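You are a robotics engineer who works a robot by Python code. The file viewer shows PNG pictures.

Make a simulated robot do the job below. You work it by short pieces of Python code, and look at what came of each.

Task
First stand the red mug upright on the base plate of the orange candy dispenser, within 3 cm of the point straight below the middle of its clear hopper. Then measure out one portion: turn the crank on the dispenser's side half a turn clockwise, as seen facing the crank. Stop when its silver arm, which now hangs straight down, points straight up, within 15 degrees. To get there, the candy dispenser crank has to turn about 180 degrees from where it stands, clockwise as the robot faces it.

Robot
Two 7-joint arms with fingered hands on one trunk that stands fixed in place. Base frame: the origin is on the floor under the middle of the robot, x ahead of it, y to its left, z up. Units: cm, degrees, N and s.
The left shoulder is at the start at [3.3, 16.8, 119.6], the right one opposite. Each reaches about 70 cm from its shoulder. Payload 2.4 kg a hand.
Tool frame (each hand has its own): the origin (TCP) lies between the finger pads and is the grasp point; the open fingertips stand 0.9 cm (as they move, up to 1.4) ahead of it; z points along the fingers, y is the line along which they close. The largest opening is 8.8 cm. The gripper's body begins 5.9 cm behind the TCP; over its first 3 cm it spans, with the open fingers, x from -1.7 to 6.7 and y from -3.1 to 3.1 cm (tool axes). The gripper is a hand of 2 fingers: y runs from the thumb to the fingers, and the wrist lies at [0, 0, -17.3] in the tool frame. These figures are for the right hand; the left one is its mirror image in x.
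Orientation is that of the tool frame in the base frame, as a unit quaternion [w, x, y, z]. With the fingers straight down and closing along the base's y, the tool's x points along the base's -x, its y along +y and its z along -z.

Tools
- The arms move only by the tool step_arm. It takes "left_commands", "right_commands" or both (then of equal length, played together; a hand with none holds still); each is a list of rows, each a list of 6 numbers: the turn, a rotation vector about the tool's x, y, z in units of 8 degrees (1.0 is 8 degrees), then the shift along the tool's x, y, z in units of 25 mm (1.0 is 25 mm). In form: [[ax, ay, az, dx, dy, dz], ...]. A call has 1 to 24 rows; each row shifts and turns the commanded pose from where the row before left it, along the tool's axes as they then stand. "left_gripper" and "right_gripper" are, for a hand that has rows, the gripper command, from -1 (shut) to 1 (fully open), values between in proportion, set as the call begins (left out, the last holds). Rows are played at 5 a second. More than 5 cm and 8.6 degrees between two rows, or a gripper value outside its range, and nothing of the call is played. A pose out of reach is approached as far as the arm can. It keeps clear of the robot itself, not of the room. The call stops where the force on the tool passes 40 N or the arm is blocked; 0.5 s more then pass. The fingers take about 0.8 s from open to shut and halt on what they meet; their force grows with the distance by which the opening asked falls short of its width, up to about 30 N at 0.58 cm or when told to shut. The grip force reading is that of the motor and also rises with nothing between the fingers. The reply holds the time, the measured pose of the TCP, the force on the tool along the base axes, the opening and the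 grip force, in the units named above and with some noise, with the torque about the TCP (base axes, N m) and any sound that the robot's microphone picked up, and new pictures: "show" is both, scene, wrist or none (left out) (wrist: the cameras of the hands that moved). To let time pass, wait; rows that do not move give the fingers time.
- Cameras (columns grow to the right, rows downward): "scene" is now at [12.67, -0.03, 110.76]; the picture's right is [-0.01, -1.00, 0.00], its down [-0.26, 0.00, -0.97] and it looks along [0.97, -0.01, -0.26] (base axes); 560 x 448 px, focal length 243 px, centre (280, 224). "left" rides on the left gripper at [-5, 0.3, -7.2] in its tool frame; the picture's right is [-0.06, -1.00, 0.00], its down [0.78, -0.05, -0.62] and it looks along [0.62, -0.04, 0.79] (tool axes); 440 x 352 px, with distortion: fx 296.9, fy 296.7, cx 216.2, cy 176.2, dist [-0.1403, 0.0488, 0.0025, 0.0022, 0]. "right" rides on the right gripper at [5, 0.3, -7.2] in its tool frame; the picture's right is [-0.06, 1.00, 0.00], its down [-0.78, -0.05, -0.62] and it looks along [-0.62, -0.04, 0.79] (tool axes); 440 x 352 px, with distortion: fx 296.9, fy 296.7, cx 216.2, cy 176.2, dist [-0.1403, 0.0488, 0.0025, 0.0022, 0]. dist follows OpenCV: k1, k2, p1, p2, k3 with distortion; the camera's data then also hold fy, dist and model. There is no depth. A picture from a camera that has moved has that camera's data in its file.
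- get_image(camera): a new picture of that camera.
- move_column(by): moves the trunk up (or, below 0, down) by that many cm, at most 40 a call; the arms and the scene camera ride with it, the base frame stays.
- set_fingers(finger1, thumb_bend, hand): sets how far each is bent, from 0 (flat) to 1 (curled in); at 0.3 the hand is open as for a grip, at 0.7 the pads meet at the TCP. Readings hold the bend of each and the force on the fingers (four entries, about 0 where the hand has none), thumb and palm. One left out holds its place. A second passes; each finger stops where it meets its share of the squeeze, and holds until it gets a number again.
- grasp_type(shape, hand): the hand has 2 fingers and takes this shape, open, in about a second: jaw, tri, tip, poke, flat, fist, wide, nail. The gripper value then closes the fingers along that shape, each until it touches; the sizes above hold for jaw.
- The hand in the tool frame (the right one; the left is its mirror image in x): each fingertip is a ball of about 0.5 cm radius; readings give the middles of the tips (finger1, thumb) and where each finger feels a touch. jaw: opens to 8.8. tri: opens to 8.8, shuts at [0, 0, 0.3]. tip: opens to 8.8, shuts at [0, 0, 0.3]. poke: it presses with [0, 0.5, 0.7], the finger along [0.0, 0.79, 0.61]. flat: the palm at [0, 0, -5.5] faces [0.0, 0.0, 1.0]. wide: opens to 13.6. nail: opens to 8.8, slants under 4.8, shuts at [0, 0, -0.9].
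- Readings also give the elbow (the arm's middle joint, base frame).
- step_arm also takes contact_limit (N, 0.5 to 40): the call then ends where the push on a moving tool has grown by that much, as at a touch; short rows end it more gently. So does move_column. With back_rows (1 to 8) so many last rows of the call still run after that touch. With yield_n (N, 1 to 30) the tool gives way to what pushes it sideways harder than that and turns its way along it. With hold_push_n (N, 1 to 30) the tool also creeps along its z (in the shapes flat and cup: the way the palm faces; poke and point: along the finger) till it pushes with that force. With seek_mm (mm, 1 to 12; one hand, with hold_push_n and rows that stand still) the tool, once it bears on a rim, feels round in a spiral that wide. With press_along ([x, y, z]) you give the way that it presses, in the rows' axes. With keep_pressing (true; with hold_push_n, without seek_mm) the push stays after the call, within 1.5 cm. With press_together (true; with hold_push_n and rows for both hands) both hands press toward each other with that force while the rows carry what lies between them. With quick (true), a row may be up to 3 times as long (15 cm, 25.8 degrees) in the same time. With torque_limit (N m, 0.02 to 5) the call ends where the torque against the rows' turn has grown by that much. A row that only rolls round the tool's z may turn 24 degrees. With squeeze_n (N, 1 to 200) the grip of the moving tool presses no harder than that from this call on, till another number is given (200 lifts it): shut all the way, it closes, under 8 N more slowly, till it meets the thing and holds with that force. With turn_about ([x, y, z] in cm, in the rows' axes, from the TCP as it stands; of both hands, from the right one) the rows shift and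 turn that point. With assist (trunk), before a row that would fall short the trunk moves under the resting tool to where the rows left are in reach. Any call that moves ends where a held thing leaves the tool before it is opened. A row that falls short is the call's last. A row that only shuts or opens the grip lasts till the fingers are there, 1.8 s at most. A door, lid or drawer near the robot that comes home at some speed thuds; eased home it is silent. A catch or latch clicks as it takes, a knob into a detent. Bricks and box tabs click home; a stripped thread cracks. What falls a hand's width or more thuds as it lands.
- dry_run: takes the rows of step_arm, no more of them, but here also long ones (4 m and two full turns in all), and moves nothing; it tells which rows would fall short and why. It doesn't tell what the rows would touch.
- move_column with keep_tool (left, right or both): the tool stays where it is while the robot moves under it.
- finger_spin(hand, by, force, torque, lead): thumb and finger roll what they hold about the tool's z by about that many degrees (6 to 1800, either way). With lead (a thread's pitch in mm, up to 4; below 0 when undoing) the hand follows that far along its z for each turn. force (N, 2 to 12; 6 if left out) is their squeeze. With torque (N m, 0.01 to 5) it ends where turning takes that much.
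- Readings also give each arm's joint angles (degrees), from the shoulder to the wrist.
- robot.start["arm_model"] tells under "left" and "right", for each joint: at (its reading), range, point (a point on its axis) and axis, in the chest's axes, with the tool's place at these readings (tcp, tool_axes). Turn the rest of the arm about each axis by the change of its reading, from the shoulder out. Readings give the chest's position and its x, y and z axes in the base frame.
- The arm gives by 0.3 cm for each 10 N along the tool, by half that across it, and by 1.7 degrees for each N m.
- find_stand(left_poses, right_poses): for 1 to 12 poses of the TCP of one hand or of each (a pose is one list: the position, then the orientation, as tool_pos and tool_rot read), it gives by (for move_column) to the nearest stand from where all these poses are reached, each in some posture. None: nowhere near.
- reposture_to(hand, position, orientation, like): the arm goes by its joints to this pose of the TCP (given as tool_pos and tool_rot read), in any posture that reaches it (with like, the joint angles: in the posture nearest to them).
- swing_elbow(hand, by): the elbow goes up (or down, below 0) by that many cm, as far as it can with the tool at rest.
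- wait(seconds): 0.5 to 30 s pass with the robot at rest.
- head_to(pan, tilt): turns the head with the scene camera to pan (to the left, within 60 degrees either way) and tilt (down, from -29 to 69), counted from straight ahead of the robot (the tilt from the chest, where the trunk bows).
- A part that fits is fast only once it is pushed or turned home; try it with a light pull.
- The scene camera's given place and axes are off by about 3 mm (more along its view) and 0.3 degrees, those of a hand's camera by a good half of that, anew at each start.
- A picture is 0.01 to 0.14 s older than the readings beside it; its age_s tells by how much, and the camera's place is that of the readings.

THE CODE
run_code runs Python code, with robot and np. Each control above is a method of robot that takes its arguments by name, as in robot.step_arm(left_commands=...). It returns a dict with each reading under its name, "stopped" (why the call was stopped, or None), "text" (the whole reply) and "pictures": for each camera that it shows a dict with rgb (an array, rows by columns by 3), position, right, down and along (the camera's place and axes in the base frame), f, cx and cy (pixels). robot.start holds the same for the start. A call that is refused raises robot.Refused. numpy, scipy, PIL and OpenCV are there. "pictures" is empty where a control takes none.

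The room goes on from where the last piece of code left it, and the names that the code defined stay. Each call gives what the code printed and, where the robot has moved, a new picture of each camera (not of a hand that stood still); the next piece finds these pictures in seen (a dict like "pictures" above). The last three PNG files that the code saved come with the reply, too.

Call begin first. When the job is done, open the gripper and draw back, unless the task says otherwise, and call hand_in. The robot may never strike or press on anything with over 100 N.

Request:
begin()

```text
The code runs in /workdir/runs/start0.
time: 0.0
left_tool_pos: [39.04, 21.9, 113.3]
left_tool_rot: [-0.002, 0.0, 1.0, 0.0]
left_contact_force: [0.0, 0.5, -0.6]
left_wrist_torque: [-0.01, 0.0, -0.02]
left_grip_width: 8.8
left_grasp_force: 0.1
left_shape: jaw
left_bend: [0.3, 0.3]
left_finger forces: [0.0, 0.0, 0.1, 0.0, 0.0, 0.0]
left_fingertips: [[-0.09, 4.88, 0.32], [-0.09, -5.02, 0.17]]
left_joint angles: [90.7, 52.8, -62.6, 100.9, 93.5, -115.2, 138.5]
left_elbow: [21.57, 36.69, 120.13]
right_tool_pos: [38.44, -16.53, 114.03]
right_tool_rot: [0.0, 0.0, 1.0, 0.0]
right_contact_force: [0.0, 0.5, -0.1]
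right_wrist_torque: [-0.04, 0.0, 0.0]
right_grip_width: 8.82
right_grasp_force: 0.1
right_shape: jaw
right_bend: [0.3, 0.3]
right_finger forces: [0.0, 0.1, 0.0, 0.0, 0.0, 0.0]
right_fingertips: [[-0.01, 4.87, 0.33], [0.05, -4.89, 0.32]]
right_joint angles: [92.7, 45.4, -63.8, 103.0, 95.7, -115.2, -31.3]
right_elbow: [24.09, -34.35, 120.43]
trunk travel left (down, up): [-42.5, 42.5]
chest position: [1.68, 0.08, 119.6]
chest axes: [[0.9984, 0.0, -0.057], [0.0, 1.0, -0.0002], [0.057, 0.0002, 0.9984]]
head pan, tilt: [-0.3, 14.6]
at 0 s; pictures: scene, right, left
```

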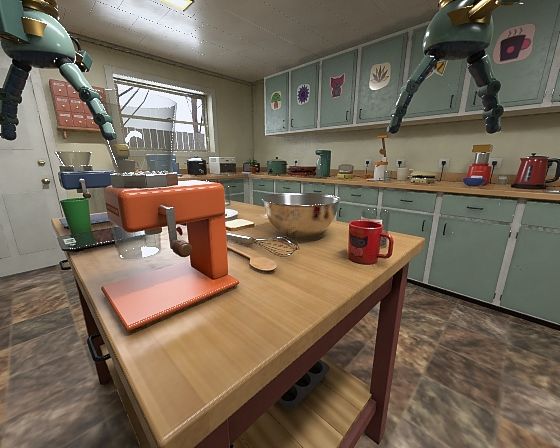

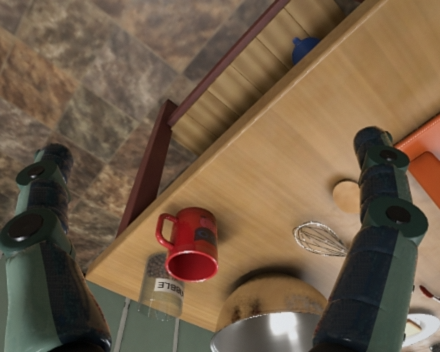

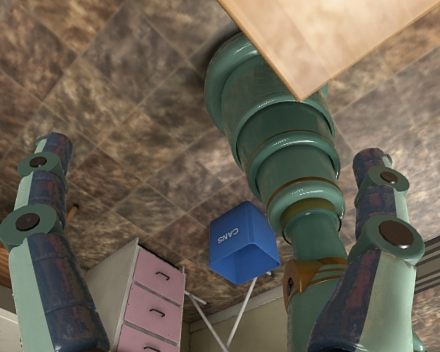

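```python
import numpy as np, cv2, os
from PIL import Image
from scipy.spatial.transform import Rotation as R
print(robot.start.keys())
for k,p in robot.start['pictures'].items():
    print(k,{a:b for a,b in p.items() if a!='rgb'})
print(robot.start['arm_model'])
def save(rgb,name,box=None,s=3):
    im=Image.fromarray(np.asarray(rgb).astype(np.uint8))
    if box: im=im.crop(box)
    im=im.resize((int(im.width*s),int(im.height*s)),Image.LANCZOS)
    im.save(name)
P0=robot.start['pictures']
save(P0['scene']['rgb'],'a.png',(40,60,280,340),4)
save(P0['scene']['rgb'],'b.png',None,2.2)
print(os.listdir('.'))
```

```text
dict_keys(['stopped', 'text', 'time', 'left_tool_pos', 'left_tool_rot', 'left_contact_force', 'left_wrist_torque', 'left_grip_width', 'left_grasp_force', 'left_shape', 'left_bend', 'left_finger forces', 'left_fingertips', 'left_joint angles', 'left_elbow', 'right_tool_pos', 'right_tool_rot', 'right_contact_force', 'right_wrist_torque', 'right_grip_width', 'right_grasp_force', 'right_shape', 'right_bend', 'right_finger forces', 'right_fingertips', 'right_joint angles', 'right_elbow', 'trunk travel left (down, up)', 'chest position', 'chest axes', 'head pan, tilt', 'pictures', 'arm_model'])
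scene {'position': array([ 1.2670e+01, -3.0000e-02,  1.1076e+02]), 'right': array([-5.1e-03, -1.0e+00,  2.0e-04]), 'down': array([-0.256 ,  0.0011, -0.9667]), 'along': array([ 0.9667, -0.005 , -0.2561]), 'f': 243.4, 'cx': 280.0, 'cy': 224.0, 'age_s': 0.052}
right {'position': array([ 33.46, -16.17, 121.35]), 'right': array([6.160e-02, 9.981e-01, 2.000e-04]), 'down': array([ 0.7834, -0.0484,  0.6196]), 'along': array([ 0.6184, -0.038 , -0.7849]), 'f': 296.9, 'cx': 216.2, 'cy': 176.2, 'fy': 296.7, 'dist': array([-0.1403,  0.0488,  0.0025,  0.0022,  0.    ]), 'model': 'radial', 'age_s': 0.039}
left {'position': array([ 44.07,  22.18, 120.56]), 'right': array([ 6.35e-02, -9.98e-01, -4.00e-04]), 'down': array([-0.7832, -0.0501,  0.6197]), 'along': array([-0.6185, -0.039 , -0.7848]), 'f': 296.9, 'cx': 216.2, 'cy': 176.2, 'fy': 296.7, 'dist': array([-0.1403,  0.0488,  0.0025,  0.0022,  0.    ]), 'model': 'radial', 'age_s': 0.046}
{'left': {'at': [90.68, 52.81, -62.59, 100.92, 93.48, -115.23, 138.53], 'range': [[-66.0, 170.0], [-23.0, 147.0], [-147.0, 147.0], [2.0, 144.0], [-164.0, 164.0], [-115.0, 115.0], [-172.0, 172.0]], 'point': [[1.57, 10.35, 0.03], [1.57, 16.76, 0.03], [6.47, 23.22, 0.1], [19.83, 36.83, 1.58], [26.4, 33.28, 5.53], [36.13, 21.78, 13.35], [36.46, 21.78, 7.86]], 'axis': [[0.0, -1.0, -0.0002], [-0.0154, -0.0002, 0.9999], [-0.6043, -0.7967, -0.0094], [0.3804, -0.2781, -0.882], [-0.5729, 0.6778, -0.4608], [-0.7478, -0.6625, -0.0448], [-0.0595, -0.0005, 0.9982]], 'slides': [False, False, False, False, False, False, False], 'tcp': [37.16, 21.79, -3.93], 'tool_axes': [[-0.9982, -0.0003, -0.0595], [-0.0003, 1.0, 0.0004], [0.0595, 0.0005, -0.9982]]}, 'right': {'at': [92.66, 45.44, -63.81, 103.0, 95.72, -115.23, -31.3], 'range': [[-66.0, 170.0], [-23.0, 147.0], [-147.0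, 147.0], [2.0, 144.0], [-164.0, 164.0], [-115.0, 115.0], [-172.0, 172.0]], 'point': [[1.57, -10.4, 0.02], [1.57, -16.81, 0.02], [7.26, -22.58, 0.3], [22.21, -34.34, 2.26], [28.01, -29.68, 6.27], [35.53, -16.55, 13.95], [35.86, -16.55, 8.46]], 'axis': [[0.0, -1.0, -0.0002], [0.05, 0.0002, -0.9988], [0.7008, -0.7125, 0.0349], [-0.3589, -0.3099, 0.8804], [0.4431, 0.7737, 0.4529], [0.8532, -0.519, 0.0519], [0.0601, -0.001, -0.9982]], 'slides': [False, False, False, False, False, False, False], 'tcp': [36.57, -16.57, -3.32], 'tool_axes': [[-0.9982, -0.0006, -0.0601], [-0.0005, 1.0, -0.001], [0.0601, -0.001, -0.9982]]}}
['now.json', '.link', '.new', 'a.png', '.mark', '.shown', 'printed.txt', 'pics', 'b.png']
at 0 s; pictures: a.png, b.png
```

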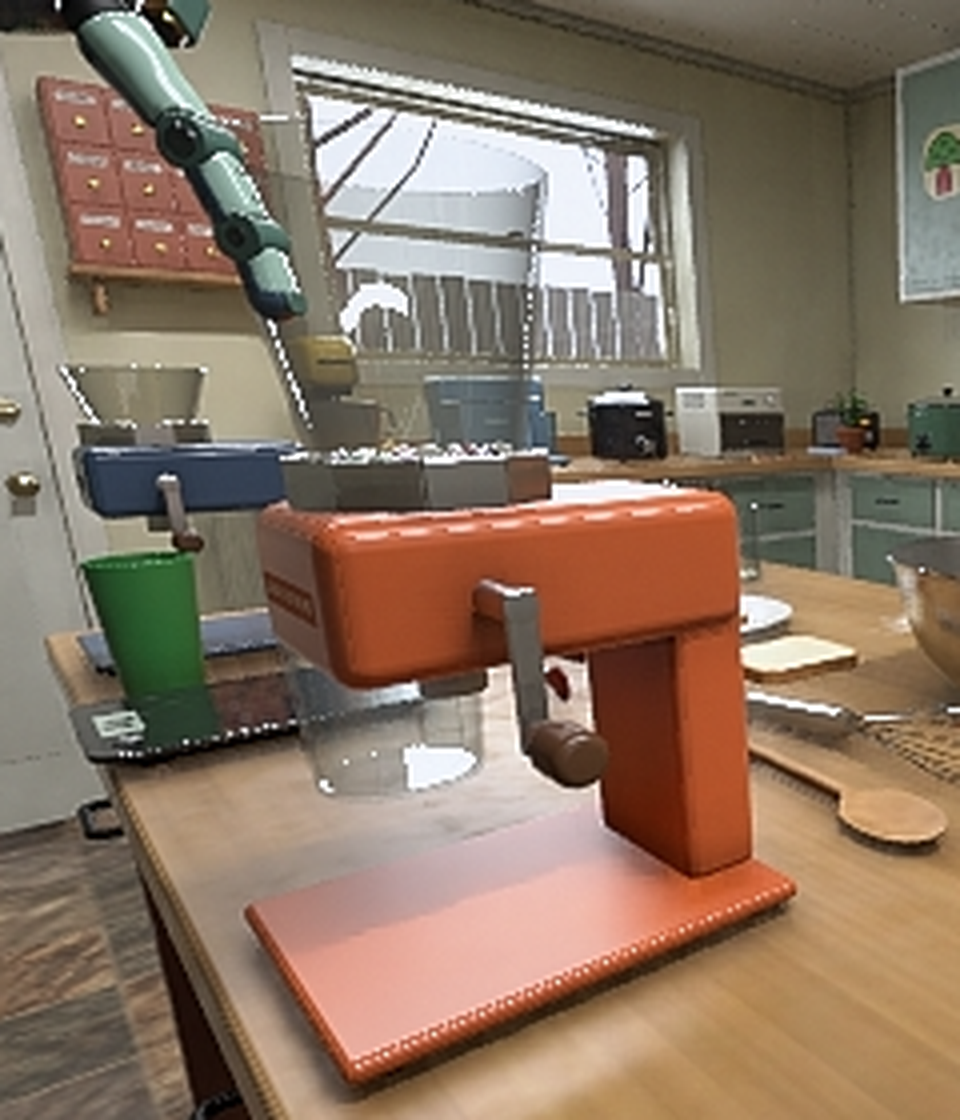

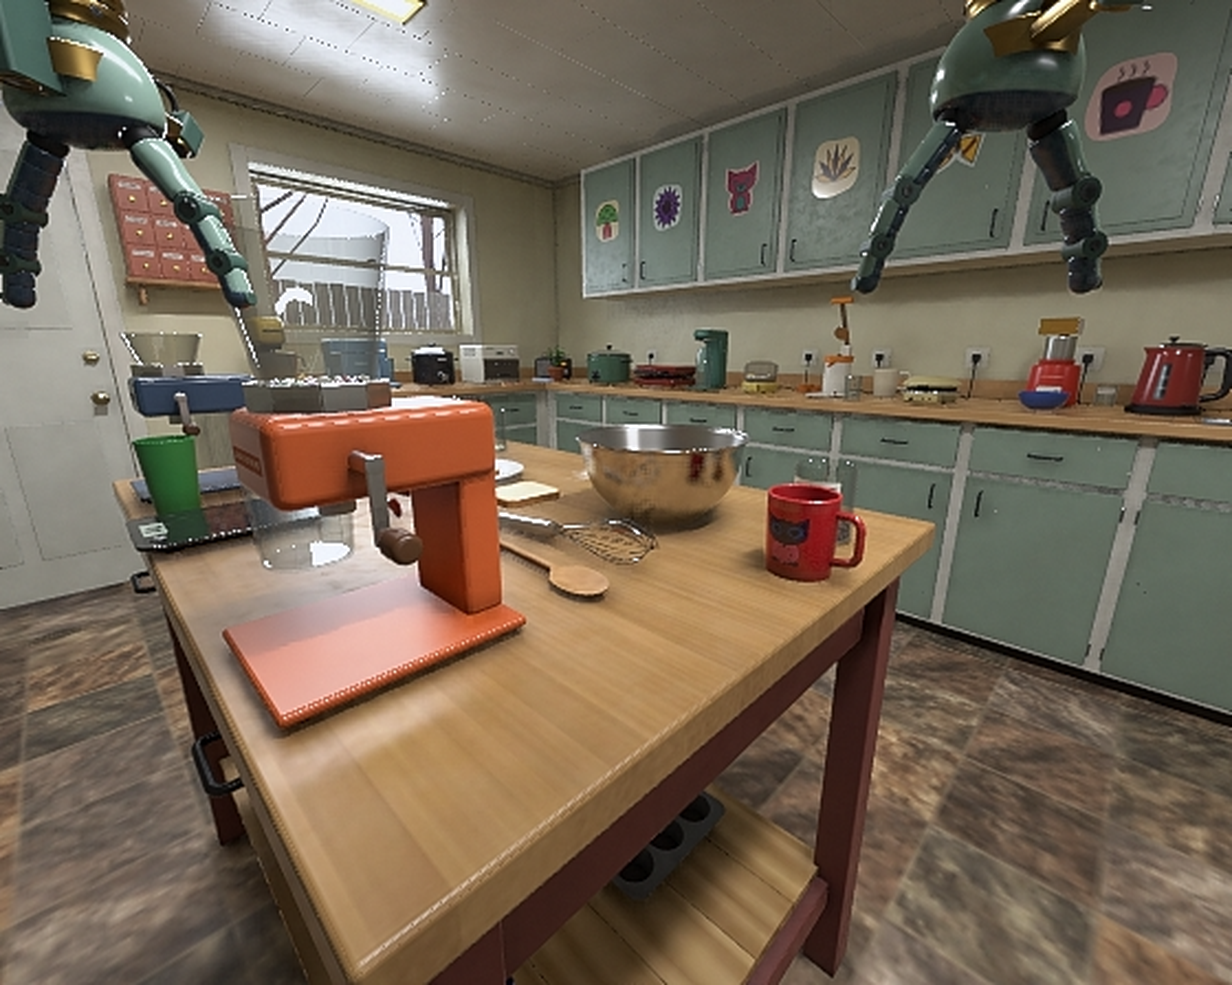

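```python
np.set_printoptions(precision=2,suppress=True)
def KD(p):
    K=np.array([[p['f'],0,p['cx']],[0,p.get('fy',p['f']),p['cy']],[0,0,1.]])
    D=np.array(p.get('dist',np.zeros(5)),float)
    return K,D
def ray(p,uv):
    K,D=KD(p)
    x,y=cv2.undistortPointsIter(np.array([[uv]],float),K,D,None,None,(3,100,1e-9))[0,0] if hasattr(cv2,'undistortPointsIter') else cv2.undistortPoints(np.array([[uv]],float),K,D)[0,0]
    d=np.array(p['along'])+x*np.array(p['right'])+y*np.array(p['down'])
    return np.array(p['position'],float),d/np.linalg.norm(d)
def proj(p,X):
    K,D=KD(p)
    X=np.atleast_2d(X)-np.array(p['position'])
    C=np.stack([X@p['right'],X@p['down'],X@p['along']],1)
    return cv2.projectPoints(C,np.zeros(3),np.zeros(3),K,D)[0][:,0]
def tri(*obs):
    A=np.zeros((3,3));b=np.zeros(3);rs=[]
    for p,uv in obs:
        o,d=ray(p,uv);M=np.eye(3)-np.outer(d,d);A+=M;b+=M@o;rs.append((o,M))
    X=np.linalg.solve(A,b)
    return X,[round(float(np.linalg.norm(M@(X-o))),2) for o,M in rs]
def onz(p,uv,z):
    o,d=ray(p,uv);return o+d*(z-o[2])/d[2]
S=P0['scene'];Rr=P0['right'];L=P0['left']
print(tri((S,(163,445)),(L,(300,100))))
print(tri((S,(424,238)),(Rr,(87,277))))
print('mug rim',tri((S,(365.5,224)),(Rr,(192,266))))
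print('spoon',tri((S,(263,264)),(Rr,(348,196))))
print('base corner',tri((S,(238.5,281)),(Rr,(397,147))))
save(Rr['rgb'],'a.png',None,3)
save(S['rgb'],'b.png',(320,190,440,290),8)
```

```text
(array([29.31, 10.61, 85.25]), [0.11, 0.11])
(array([ 87.98, -47.77,  85.93]), [0.34, 0.34])
mug rim (array([ 71.42, -21.97,  95.04]), [0.25, 0.25])
spoon (array([66.65,  3.57, 86.35]), [0.27, 0.27])
base corner (array([56.43,  7.95, 87.48]), [0.02, 0.02])
at 0 s; pictures: a.png, b.png
```

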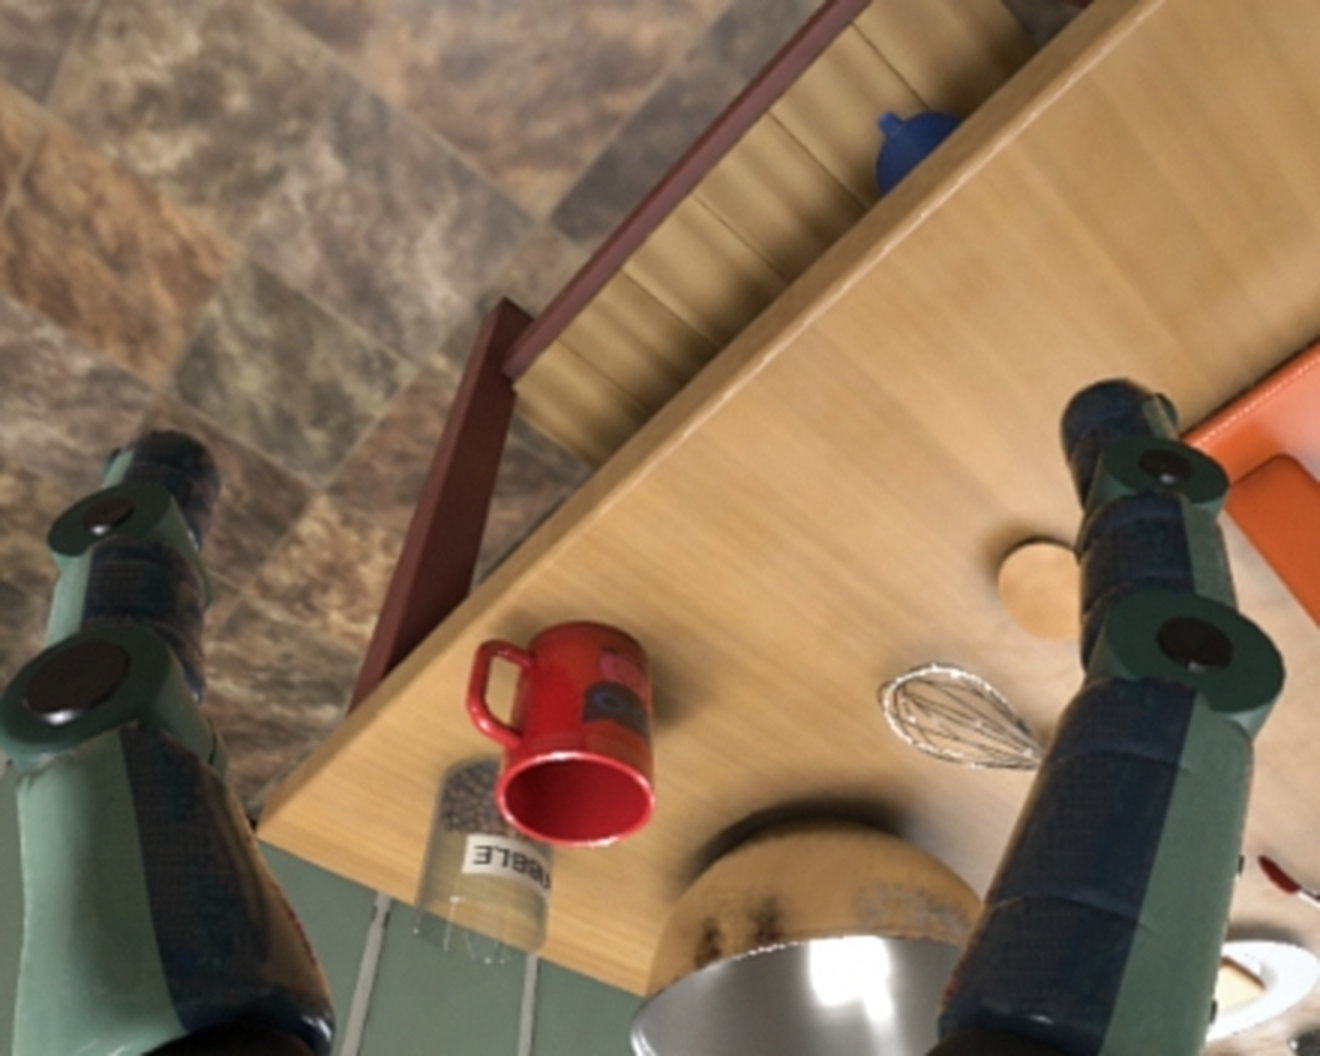

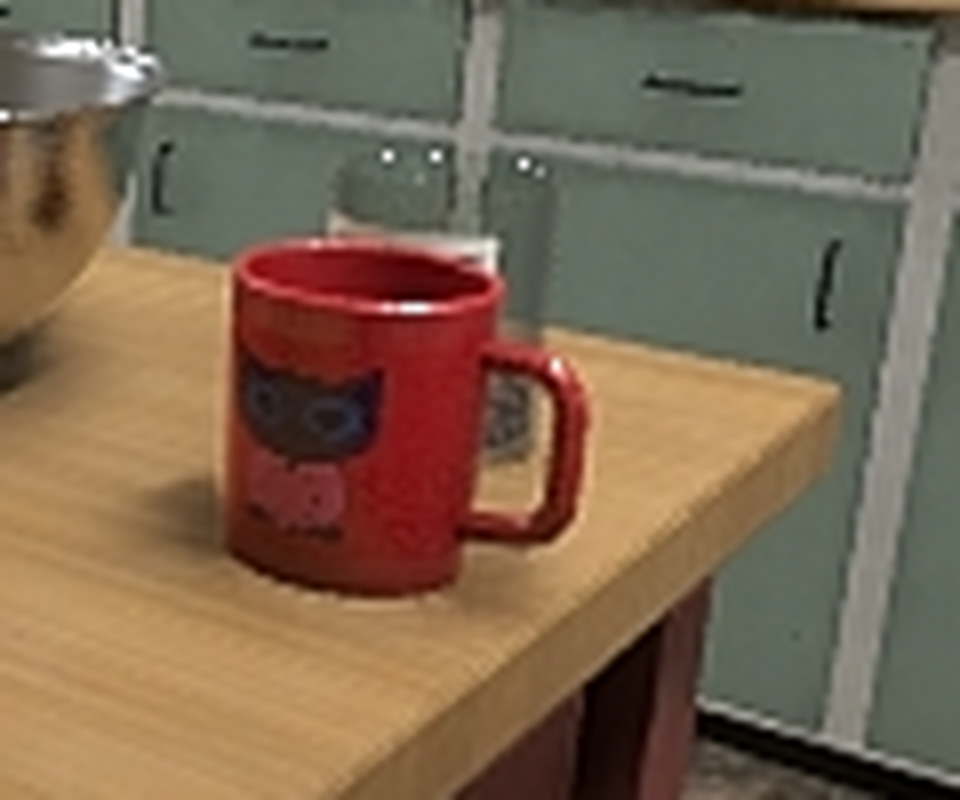

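```python
def A(u,v): return (40+u/4-0.5+0.125,60+v/4-0.5+0.125)
for n,uv in dict(fl=A(247,908),fn=A(357,1068),bn=A(795,883),colfn=A(692,877),colff=A(603,826),colbn=A(751,857)).items():
    print(n,uv,onz(S,uv,87.0))
r=robot.move_column(by=12)
print(r['text'])
r=robot.head_to(pan=15,tilt=30)
S1=r['pictures']['scene'];print({a:b for a,b in S1.items() if a!='rgb'})
save(S1['rgb'],'a.png',None,2.2)
```

```text
fl (101.375, 286.625) [55.23 34.28 87.  ]
fn (128.875, 326.625) [43.52 22.03 87.  ]
bn (238.375, 280.375) [57.63  8.2  87.  ]
colfn (212.625, 278.875) [58.3 13.6 87. ]
colff (190.375, 266.125) [64.53 20.36 87.  ]
colbn (227.375, 273.875) [60.55 11.03 87.  ]
time: 2.0
left_tool_pos: [39.23, 21.82, 125.37]
left_tool_rot: [-0.002, 0.0, 1.0, 0.0]
left_contact_force: [0.1, -0.1, -0.2]
left_wrist_torque: [0.01, 0.02, -0.02]
left_grip_width: 8.8
left_grasp_force: 0.1
left_shape: jaw
left_bend: [0.3, 0.3]
left_finger forces: [0.0, 0.0, 0.0, 0.1, 0.1, 0.1]
left_fingertips: [[-0.09, 4.88, 0.32], [-0.09, -5.02, 0.17]]
left_joint angles: [89.1, 51.4, -63.0, 98.2, 92.5, -115.3, 137.1]
left_elbow: [21.27, 36.19, 132.33]
right_tool_pos: [38.48, -16.53, 125.91]
right_tool_rot: [-0.001, 0.0, 1.0, 0.0]
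right_contact_force: [0.5, 0.2, 0.1]
right_wrist_torque: [-0.02, 0.0, 0.0]
right_grip_width: 8.82
right_grasp_force: 0.0
right_shape: jaw
right_bend: [0.3, 0.3]
right_finger forces: [0.0, 0.0, 0.1, 0.1, 0.1, 0.0]
right_fingertips: [[-0.01, 4.87, 0.33], [-0.06, -5.02, 0.3]]
right_joint angles: [91.2, 44.5, -64.5, 100.5, 94.9, -115.1, -33.0]
right_elbow: [23.33, -34.08, 132.8]
trunk travel left (down, up): [-54.5, 30.5]
chest position: [0.93, 0.05, 131.3]
chest axes: [[0.9997, 0.0, -0.0237], [0.0, 1.0, -0.0001], [0.0237, 0.0001, 0.9997]]
head pan, tilt: [-0.3, 14.6]
{'position': array([ 11.88,   2.36, 120.21]), 'right': array([ 0.26, -0.97, -0.  ]), 'down': array([-0.48, -0.13, -0.87]), 'along': array([ 0.84,  0.22, -0.5 ]), 'f': 243.4, 'cx': 280.0, 'cy': 224.0, 'age_s': 0.033}
at 3 s; pictures: scene, right, left, a.png
```

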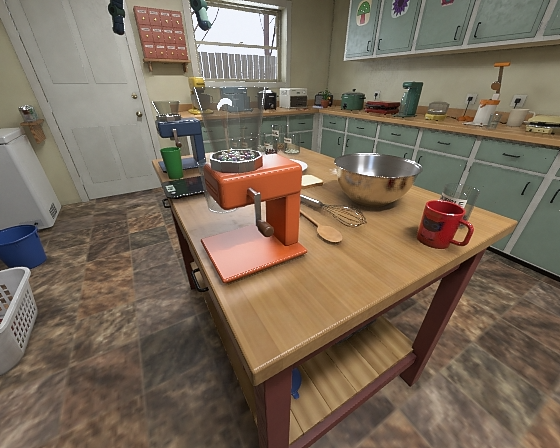

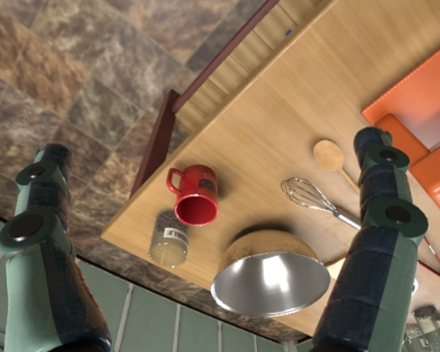

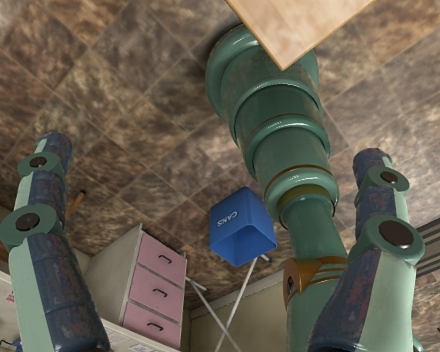

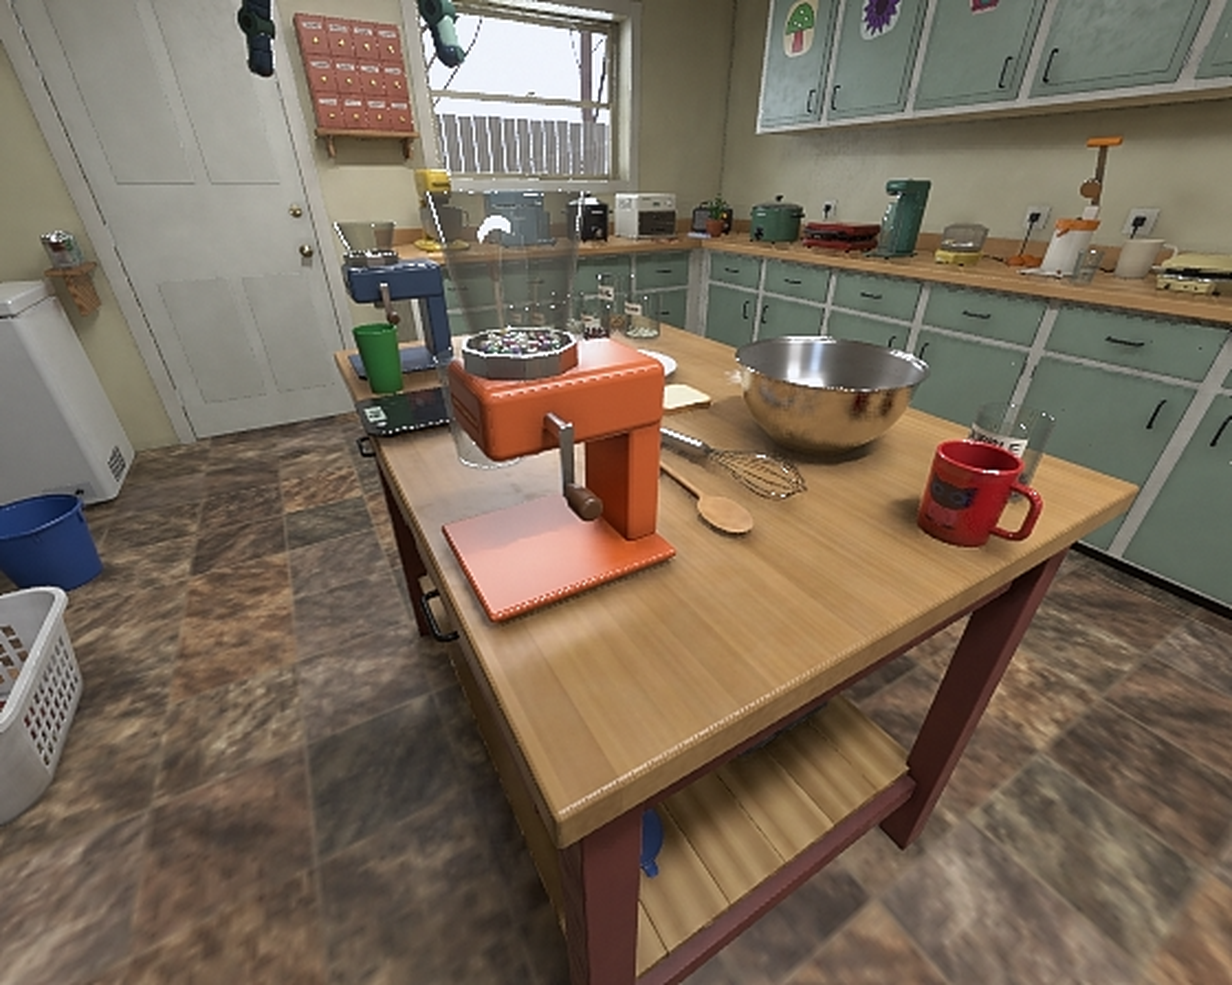

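```python
R1=seen['right']
from PIL import ImageDraw
def grid(p,name,box,s=6,step=10,pts=None):
    im=Image.fromarray(np.asarray(p['rgb']).astype(np.uint8)).crop(box)
    im=im.resize((int(im.width*s),int(im.height*s)),Image.BICUBIC)
    d=ImageDraw.Draw(im)
    if step:
      for u in range((box[0]//step+1)*step,box[2],step):
        x=(u-box[0]+0.5)*s; d.line([(x,0),(x,8)],fill=(255,255,0)); d.text((x+2,8),str(u),fill=(255,255,0))
      for v in range((box[1]//step+1)*step,box[3],step):
        y=(v-box[1]+0.5)*s; d.line([(0,y),(8,y)],fill=(255,255,0)); d.text((10,y-5),str(v),fill=(255,255,0))
    if pts is not None:
        for u,v in proj(p,np.array(pts,float)):
            x=(u-box[0]+0.5)*s;y=(v-box[1]+0.5)*s
            d.ellipse([x-2,y-2,x+2,y+2],fill=(0,255,255))
    im.save(name)
def G(box,s):
    return lambda x,y:(box[0]+x/s-0.5,box[1]+y/s-0.5)
grid(S1,'a.png',(180,130,320,290),7)
grid(S,'b.png',(90,160,250,340),6)
```

```text
at 3 s; pictures: a.png, b.png
```

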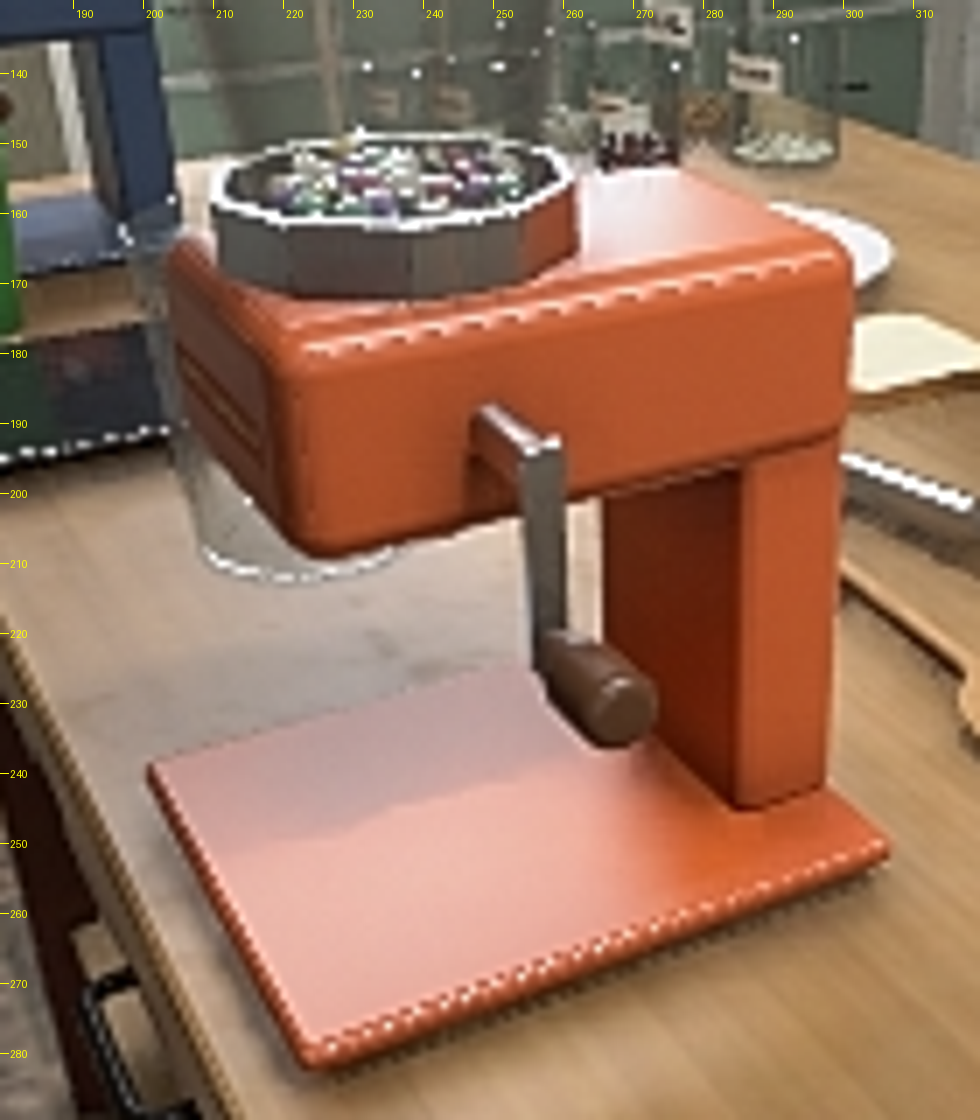

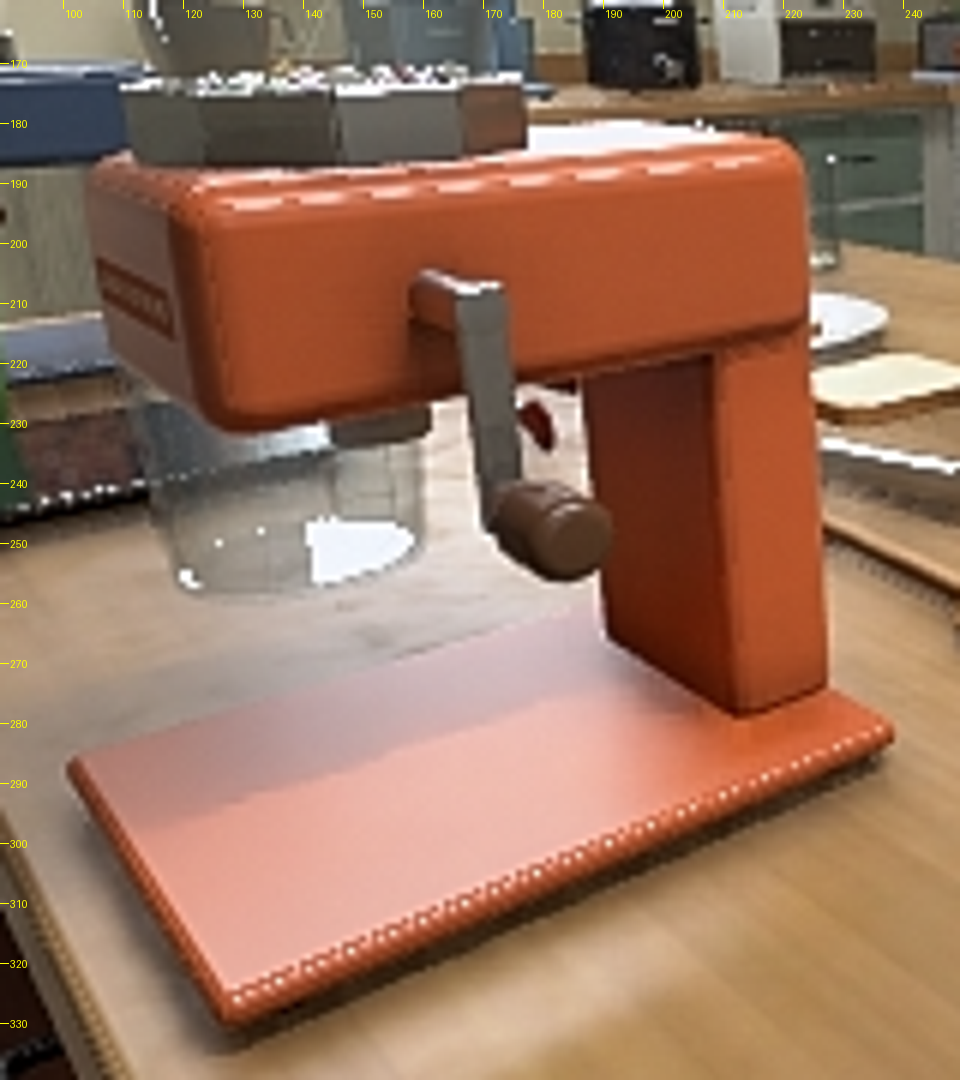

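```python
g1=G((180,130),7);g0=G((90,160),6)
for n,a,b in [('knob end',(627,712),(572,540)),('arm top',(541,447),(481,289)),('plate fl',(149,770),(69,768)),('plate fn',(315,1052),(232,1003)),('plate bn',(886,848),(890,730)),
  ('ring c',(394,182),(325,80)),('col fn',(742,807),(738,714)),('col bn',(824,787),(826,685)),('head low corner',(320,555),(228,430)),('glass near',(290,581),(265,597)),('shaft root',(484,428),(425,295))]:
    print(n,tri((S1,g1(*a)),(S,g0(*b))))
grid(R1,'a.png',(0,0,440,352),3,20)
```

```text
knob end (array([45.45, 13.33, 98.35]), [0.07, 0.07])
arm top (array([ 48.37,  16.22, 103.83]), [0.02, 0.02])
plate fl (array([54.77, 33.94, 87.11]), [0.06, 0.06])
plate fn (array([43.36, 21.98, 87.15]), [0.04, 0.04])
plate bn (array([56.66,  8.18, 87.32]), [0.04, 0.04])
ring c (array([ 53.25,  21.9 , 108.68]), [0.07, 0.07])
col fn (array([56.94, 13.16, 87.82]), [0.06, 0.06])
col bn (array([58.56, 10.64, 88.02]), [0.03, 0.03])
head low corner (array([ 47.24,  22.15, 100.59]), [0.13, 0.13])
glass near (array([69.86, 36.34, 86.62]), [0.17, 0.17])
shaft root (array([ 50.3 ,  18.54, 103.31]), [0.01, 0.01])
at 3 s; pictures: a.png
```

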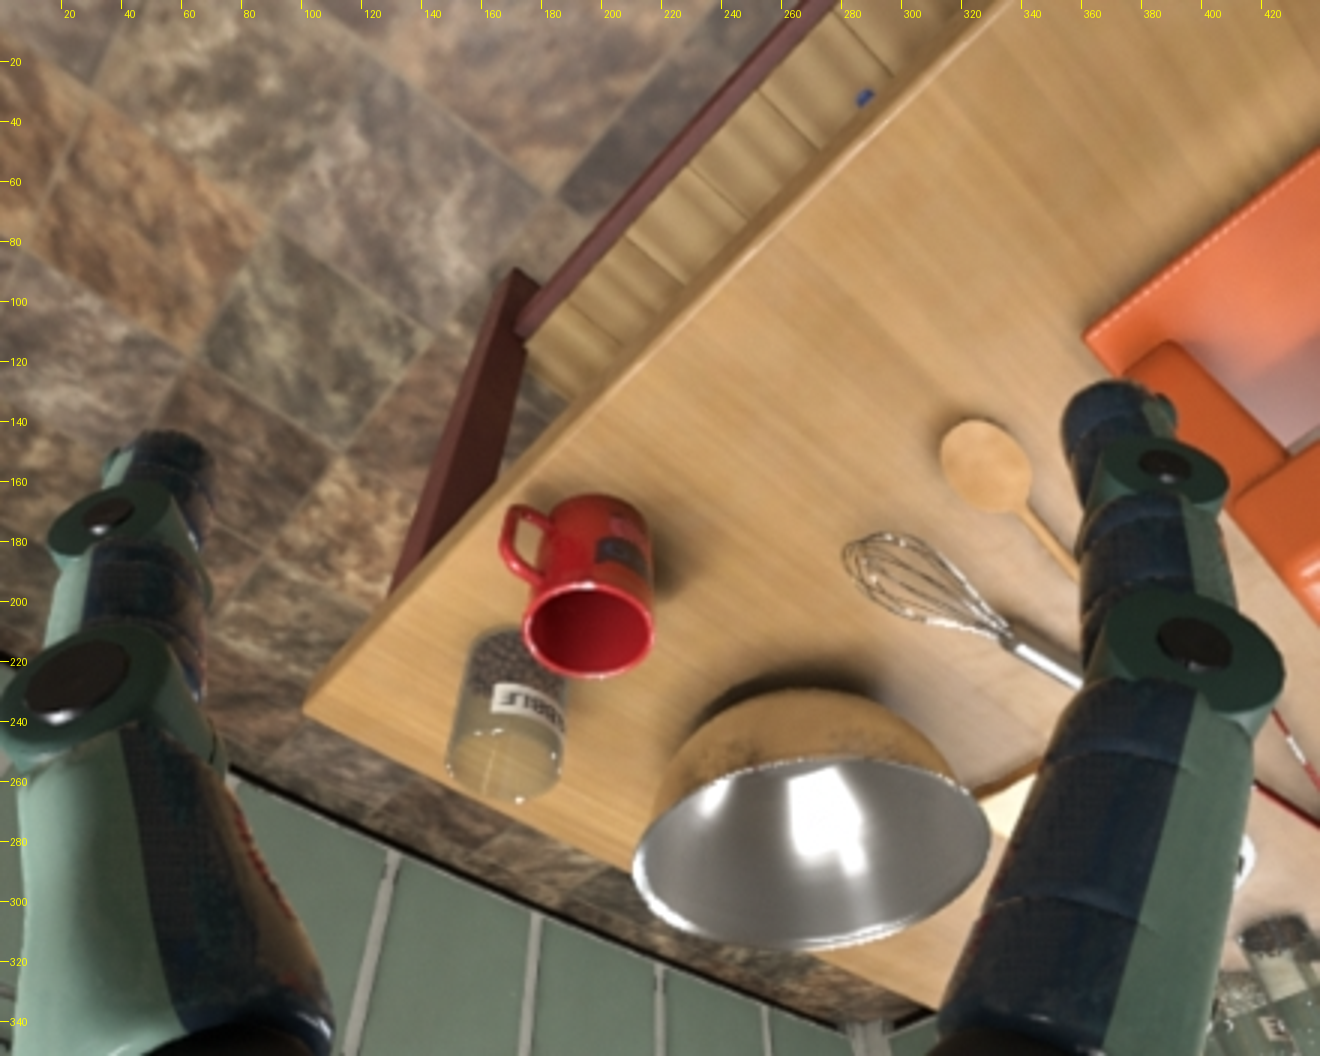

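```python
from scipy.optimize import least_squares
def circ(c,r,n=36,u=(1,0,0),v=(0,1,0)):
    t=np.linspace(0,2*np.pi,n,endpoint=False)
    return np.array(c)+r*(np.outer(np.cos(t),u)+np.outer(np.sin(t),v))
g3=G((0,0),3);gm=G((320,190),8)
obs=[(R1,[g3(523,628),g3(655,631),g3(589,677),g3(588,582)]),(Rr,[g3(497,795),g3(656,800),g3(578,845),g3(575,752)]),(S,[gm(232,268),gm(503,290),gm(360,240),gm(380,316)])]
def res(x):
    o=[]
    for p,pts in obs:
        C=proj(p,circ(x[:3],x[3],720))
        for q in pts:o.append(np.min(np.linalg.norm(C-q,axis=1)))
    return o
f=least_squares(res,[71.4,-22,95,3.8],diff_step=1e-3);print(f.x,f.fun)
print('handle top corner',tri((Rr,g3(477,712)),(S,gm(568,385)),(R1,g3(507,553))))
print('handle low corner',tri((Rr,g3(487,650)),(S,gm(550,525)),(R1,g3(516,512))))
print('jar top',tri((R1,g3(504,765)),(S,gm(447,172))))
mc=f.x
pts=np.vstack([circ(mc[:3],mc[3]),circ([mc[0],mc[1],85.7],mc[3])])
grid(S1,'a.png',(400,170,500,260),9,10,pts)
def ori(az,pitch,hand='right',roll=0):
    # tool z at azimuth az, pitched down; camera side up
    a,p=np.radians([az,pitch])
    z=np.array([np.cos(a)*np.cos(p),np.sin(a)*np.cos(p),-np.sin(p)])
    up=np.array([np.cos(a)*np.sin(p),np.sin(a)*np.sin(p),np.cos(p)])
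    x=up if hand=='right' else -up
    return R.from_matrix(np.stack([x,np.cross(z,x),z],1))*R.from_rotvec([0,0,np.radians(roll)])
def q(Rm):
    x=Rm.as_quat();return [float(x[3]),float(x[0]),float(x[1]),float(x[2])]
def Rq(w): return R.from_quat([w[1],w[2],w[3],w[0]])
def pose(p,Rm): return [float(v) for v in p]+q(Rm)
for az in (-30,-15,0,15,30,45):
  for pit in (0,15,30,50):
    r=robot.find_stand(right_poses=[pose([71.4,-22,91.5],ori(az,pit))])
    print(az,pit,r['text'][:200])
```

```text
[ 71.24 -22.14  95.01   4.03] [0.1  0.65 1.13 0.99 0.34 0.74 0.5  0.66 2.15 1.36 1.44 0.01]
handle top corner (array([ 66.39, -26.45,  93.12]), [0.2, 0.43, 0.28])
handle low corner (array([ 66.74, -26.59,  88.61]), [0.26, 0.42, 0.23])
jar top (array([ 82.58, -28.83,  96.03]), [0.41, 0.41])
-30 0 by: -50.0
-30 15 by: -40.0
-30 30 by: None
-30 50 by: None
-15 0 by: -50.0
-15 15 by: -40.0
-15 30 by: None
-15 50 by: None
0 0 by: -50.0
0 15 by: -40.0
0 30 by: None
0 50 by: None
15 0 by: -50.0
15 15 by: -40.0
15 30 by: None
15 50 by: None
30 0 by: -50.0
30 15 by: None
30 30 by: None
30 50 by: None
45 0 by: None
45 15 by: None
45 30 by: None
45 50 by: None
at 3 s; pictures: scene, a.png
```

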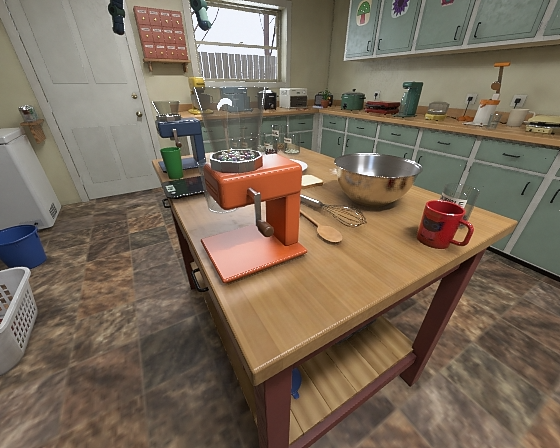

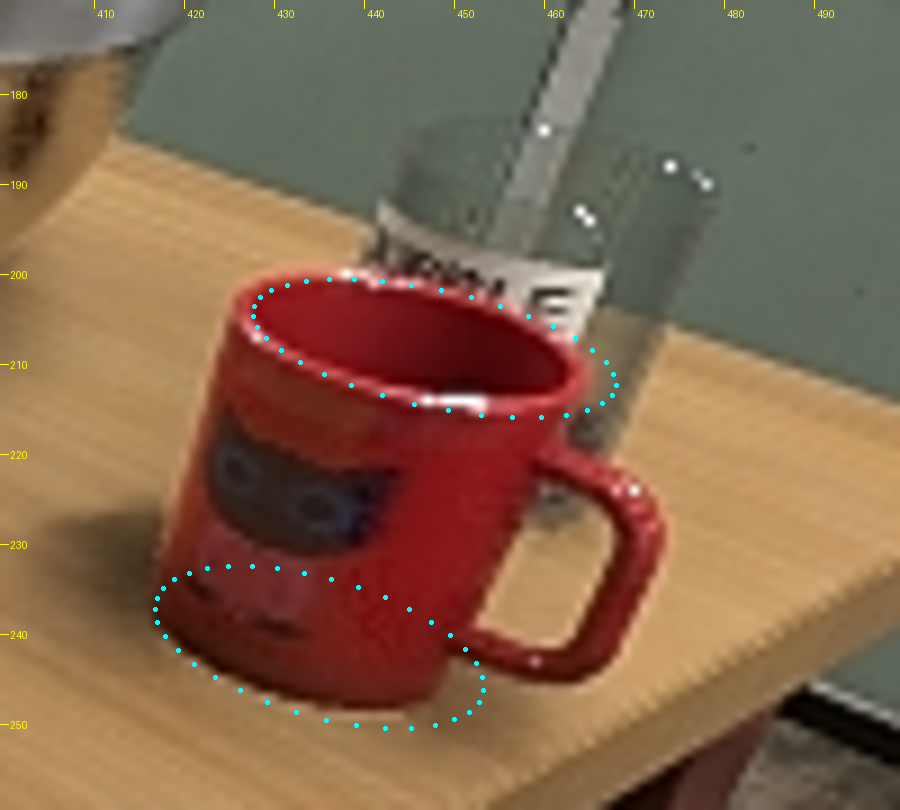

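```python
for az in (15,30,43):
  for pit in (0,15,30):
    r=robot.find_stand(right_poses=[pose([66.5,-26.5,91],ori(az,pit))])
    print(az,pit,r['text'][:200])
for hand in ('right','left'):
 for az in (-15,0,15,30):
    r=robot.find_stand(**{hand+'_poses':[pose([53.3,21.9,91.5],ori(az,0,hand))]})
    print(hand,az,r['text'][:200])
r=robot.head_to(pan=-30,tilt=-15)
H1=r['pictures']['scene']
r=robot.grasp_type(shape='wide',hand='right');print(r['right_fingertips'],r['right_grip_width'])
H2=robot.get_image(camera='scene')['pictures']['scene']
st=r
def toolgrid(p,st,hand):
    T=np.array(st[hand+'_tool_pos']);M=Rq(st[hand+'_tool_rot']).as_matrix()
    return [T+M@np.array([0,y,z]) for y in range(-8,9,2) for z in range(-12,3,2)]
grid(H1,'a.png',(200,80,380,280),5,10,toolgrid(H1,st,'right'))
grid(H2,'b.png',(200,80,380,280),5,10,toolgrid(H2,st,'right'))
```

```text
15 0 by: -50.0
15 15 by: -40.0
15 30 by: -40.0
30 0 by: -50.0
30 15 by: -40.0
30 30 by: -40.0
43 0 by: -50.0
43 15 by: None
43 30 by: None
right -15 by: None
right 0 by: None
right 15 by: -50.0
right 30 by: -50.0
left -15 by: -20.0
left 0 by: -20.0
left 15 by: -20.0
left 30 by: -20.0
[[0.04, 7.24, -1.2], [0.02, -7.2, -1.34]] 13.61
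at 6 s; pictures: scene, right, a.png, b.png
```

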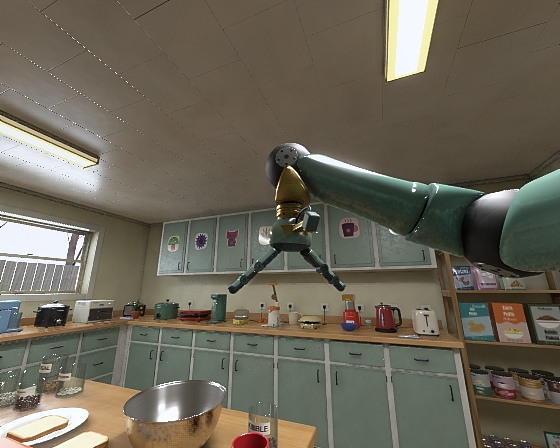

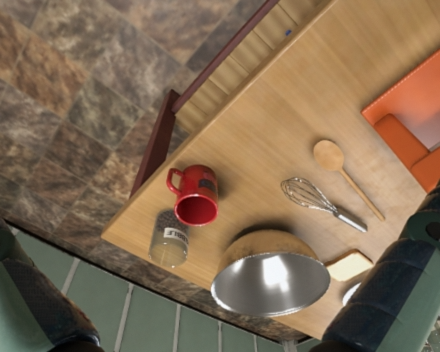

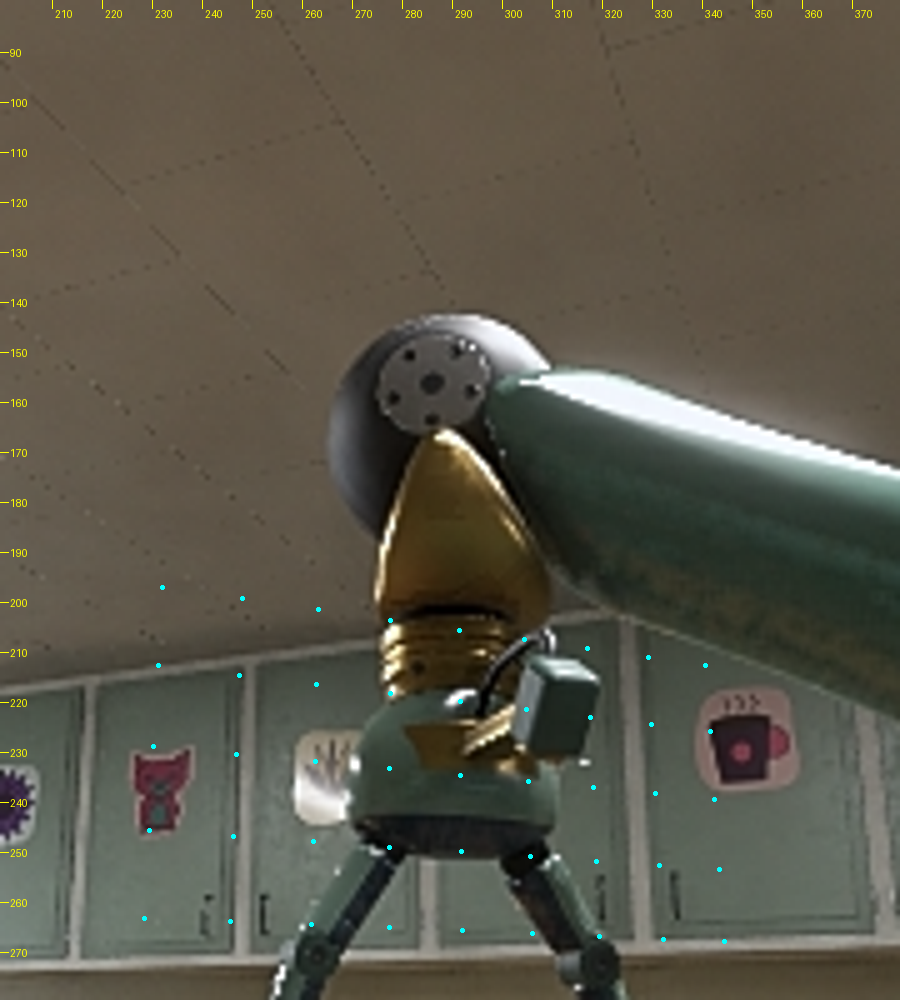

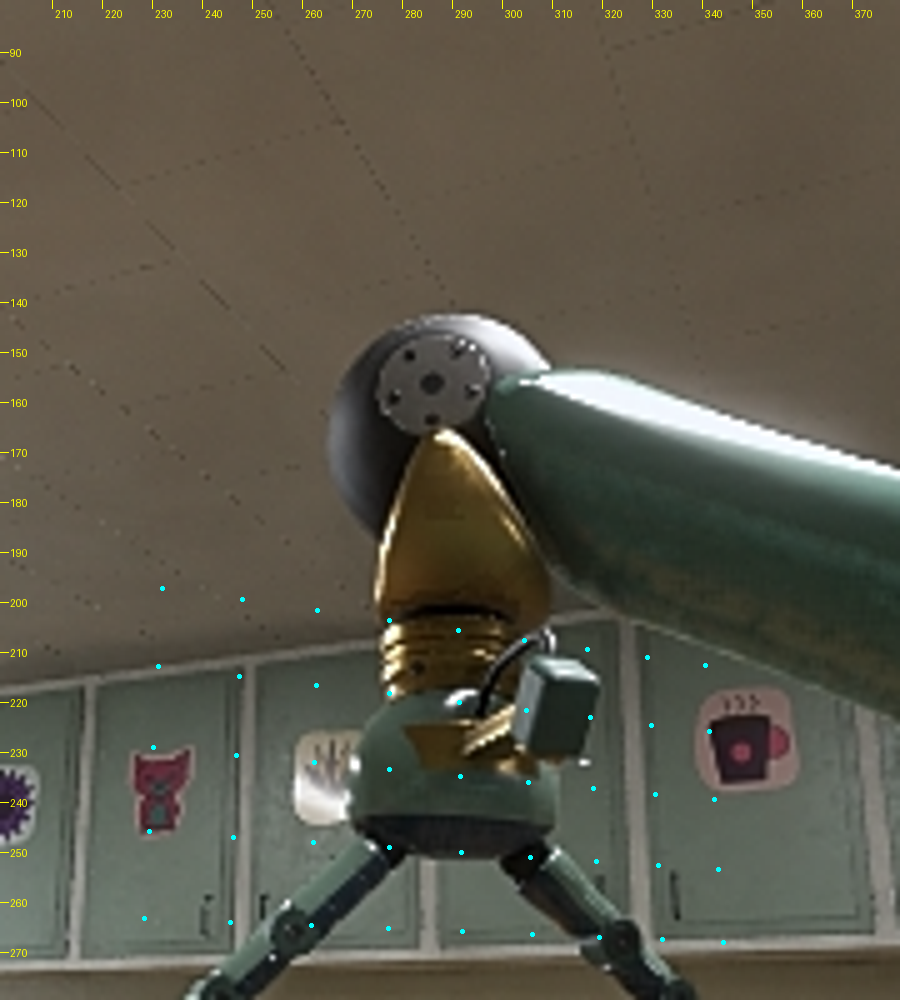

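```python
T=np.array(st['right_tool_pos']);M=Rq(st['right_tool_rot']).as_matrix()
# rectified view in the hand's y-z plane
def rect(p,T,M,name):
    ys,zs=np.meshgrid(np.linspace(9,-9,900),np.linspace(-12,6,900))
    X=T+ys.reshape(-1,1)*M[:,1]+zs.reshape(-1,1)*M[:,2]
    X=X-p['position'];C=np.stack([X@p['right'],X@p['down'],X@p['along']],1)
    u=(C[:,0]/C[:,2]*p['f']+p['cx']).reshape(900,900).astype(np.float32);v=(C[:,1]/C[:,2]*p['f']+p['cy']).reshape(900,900).astype(np.float32)
    im=cv2.remap(np.asarray(p['rgb']).astype(np.uint8),u,v,cv2.INTER_CUBIC)
    cv2.circle(im,(450,600),200,(255,0,0),1);cv2.circle(im,(450,600),3,(255,0,0),-1)
    Image.fromarray(im).save(name)
rect(H1,T,M,'a.png');rect(H2,T,M,'b.png')
r=robot.grasp_type(shape='jaw',hand='right')
r=robot.step_arm(right_commands=[[0]*6]*4,right_gripper=-0.6,show='scene')
print(r['right_fingertips'],r['right_grip_width'])
rect(r['pictures']['scene'],T,M,'c.png')
```

```text
[[-0.05, 1.43, 0.34], [-0.01, -1.37, 0.3]] 1.71
at 10 s; pictures: scene, right, a.png, b.png, c.png
```

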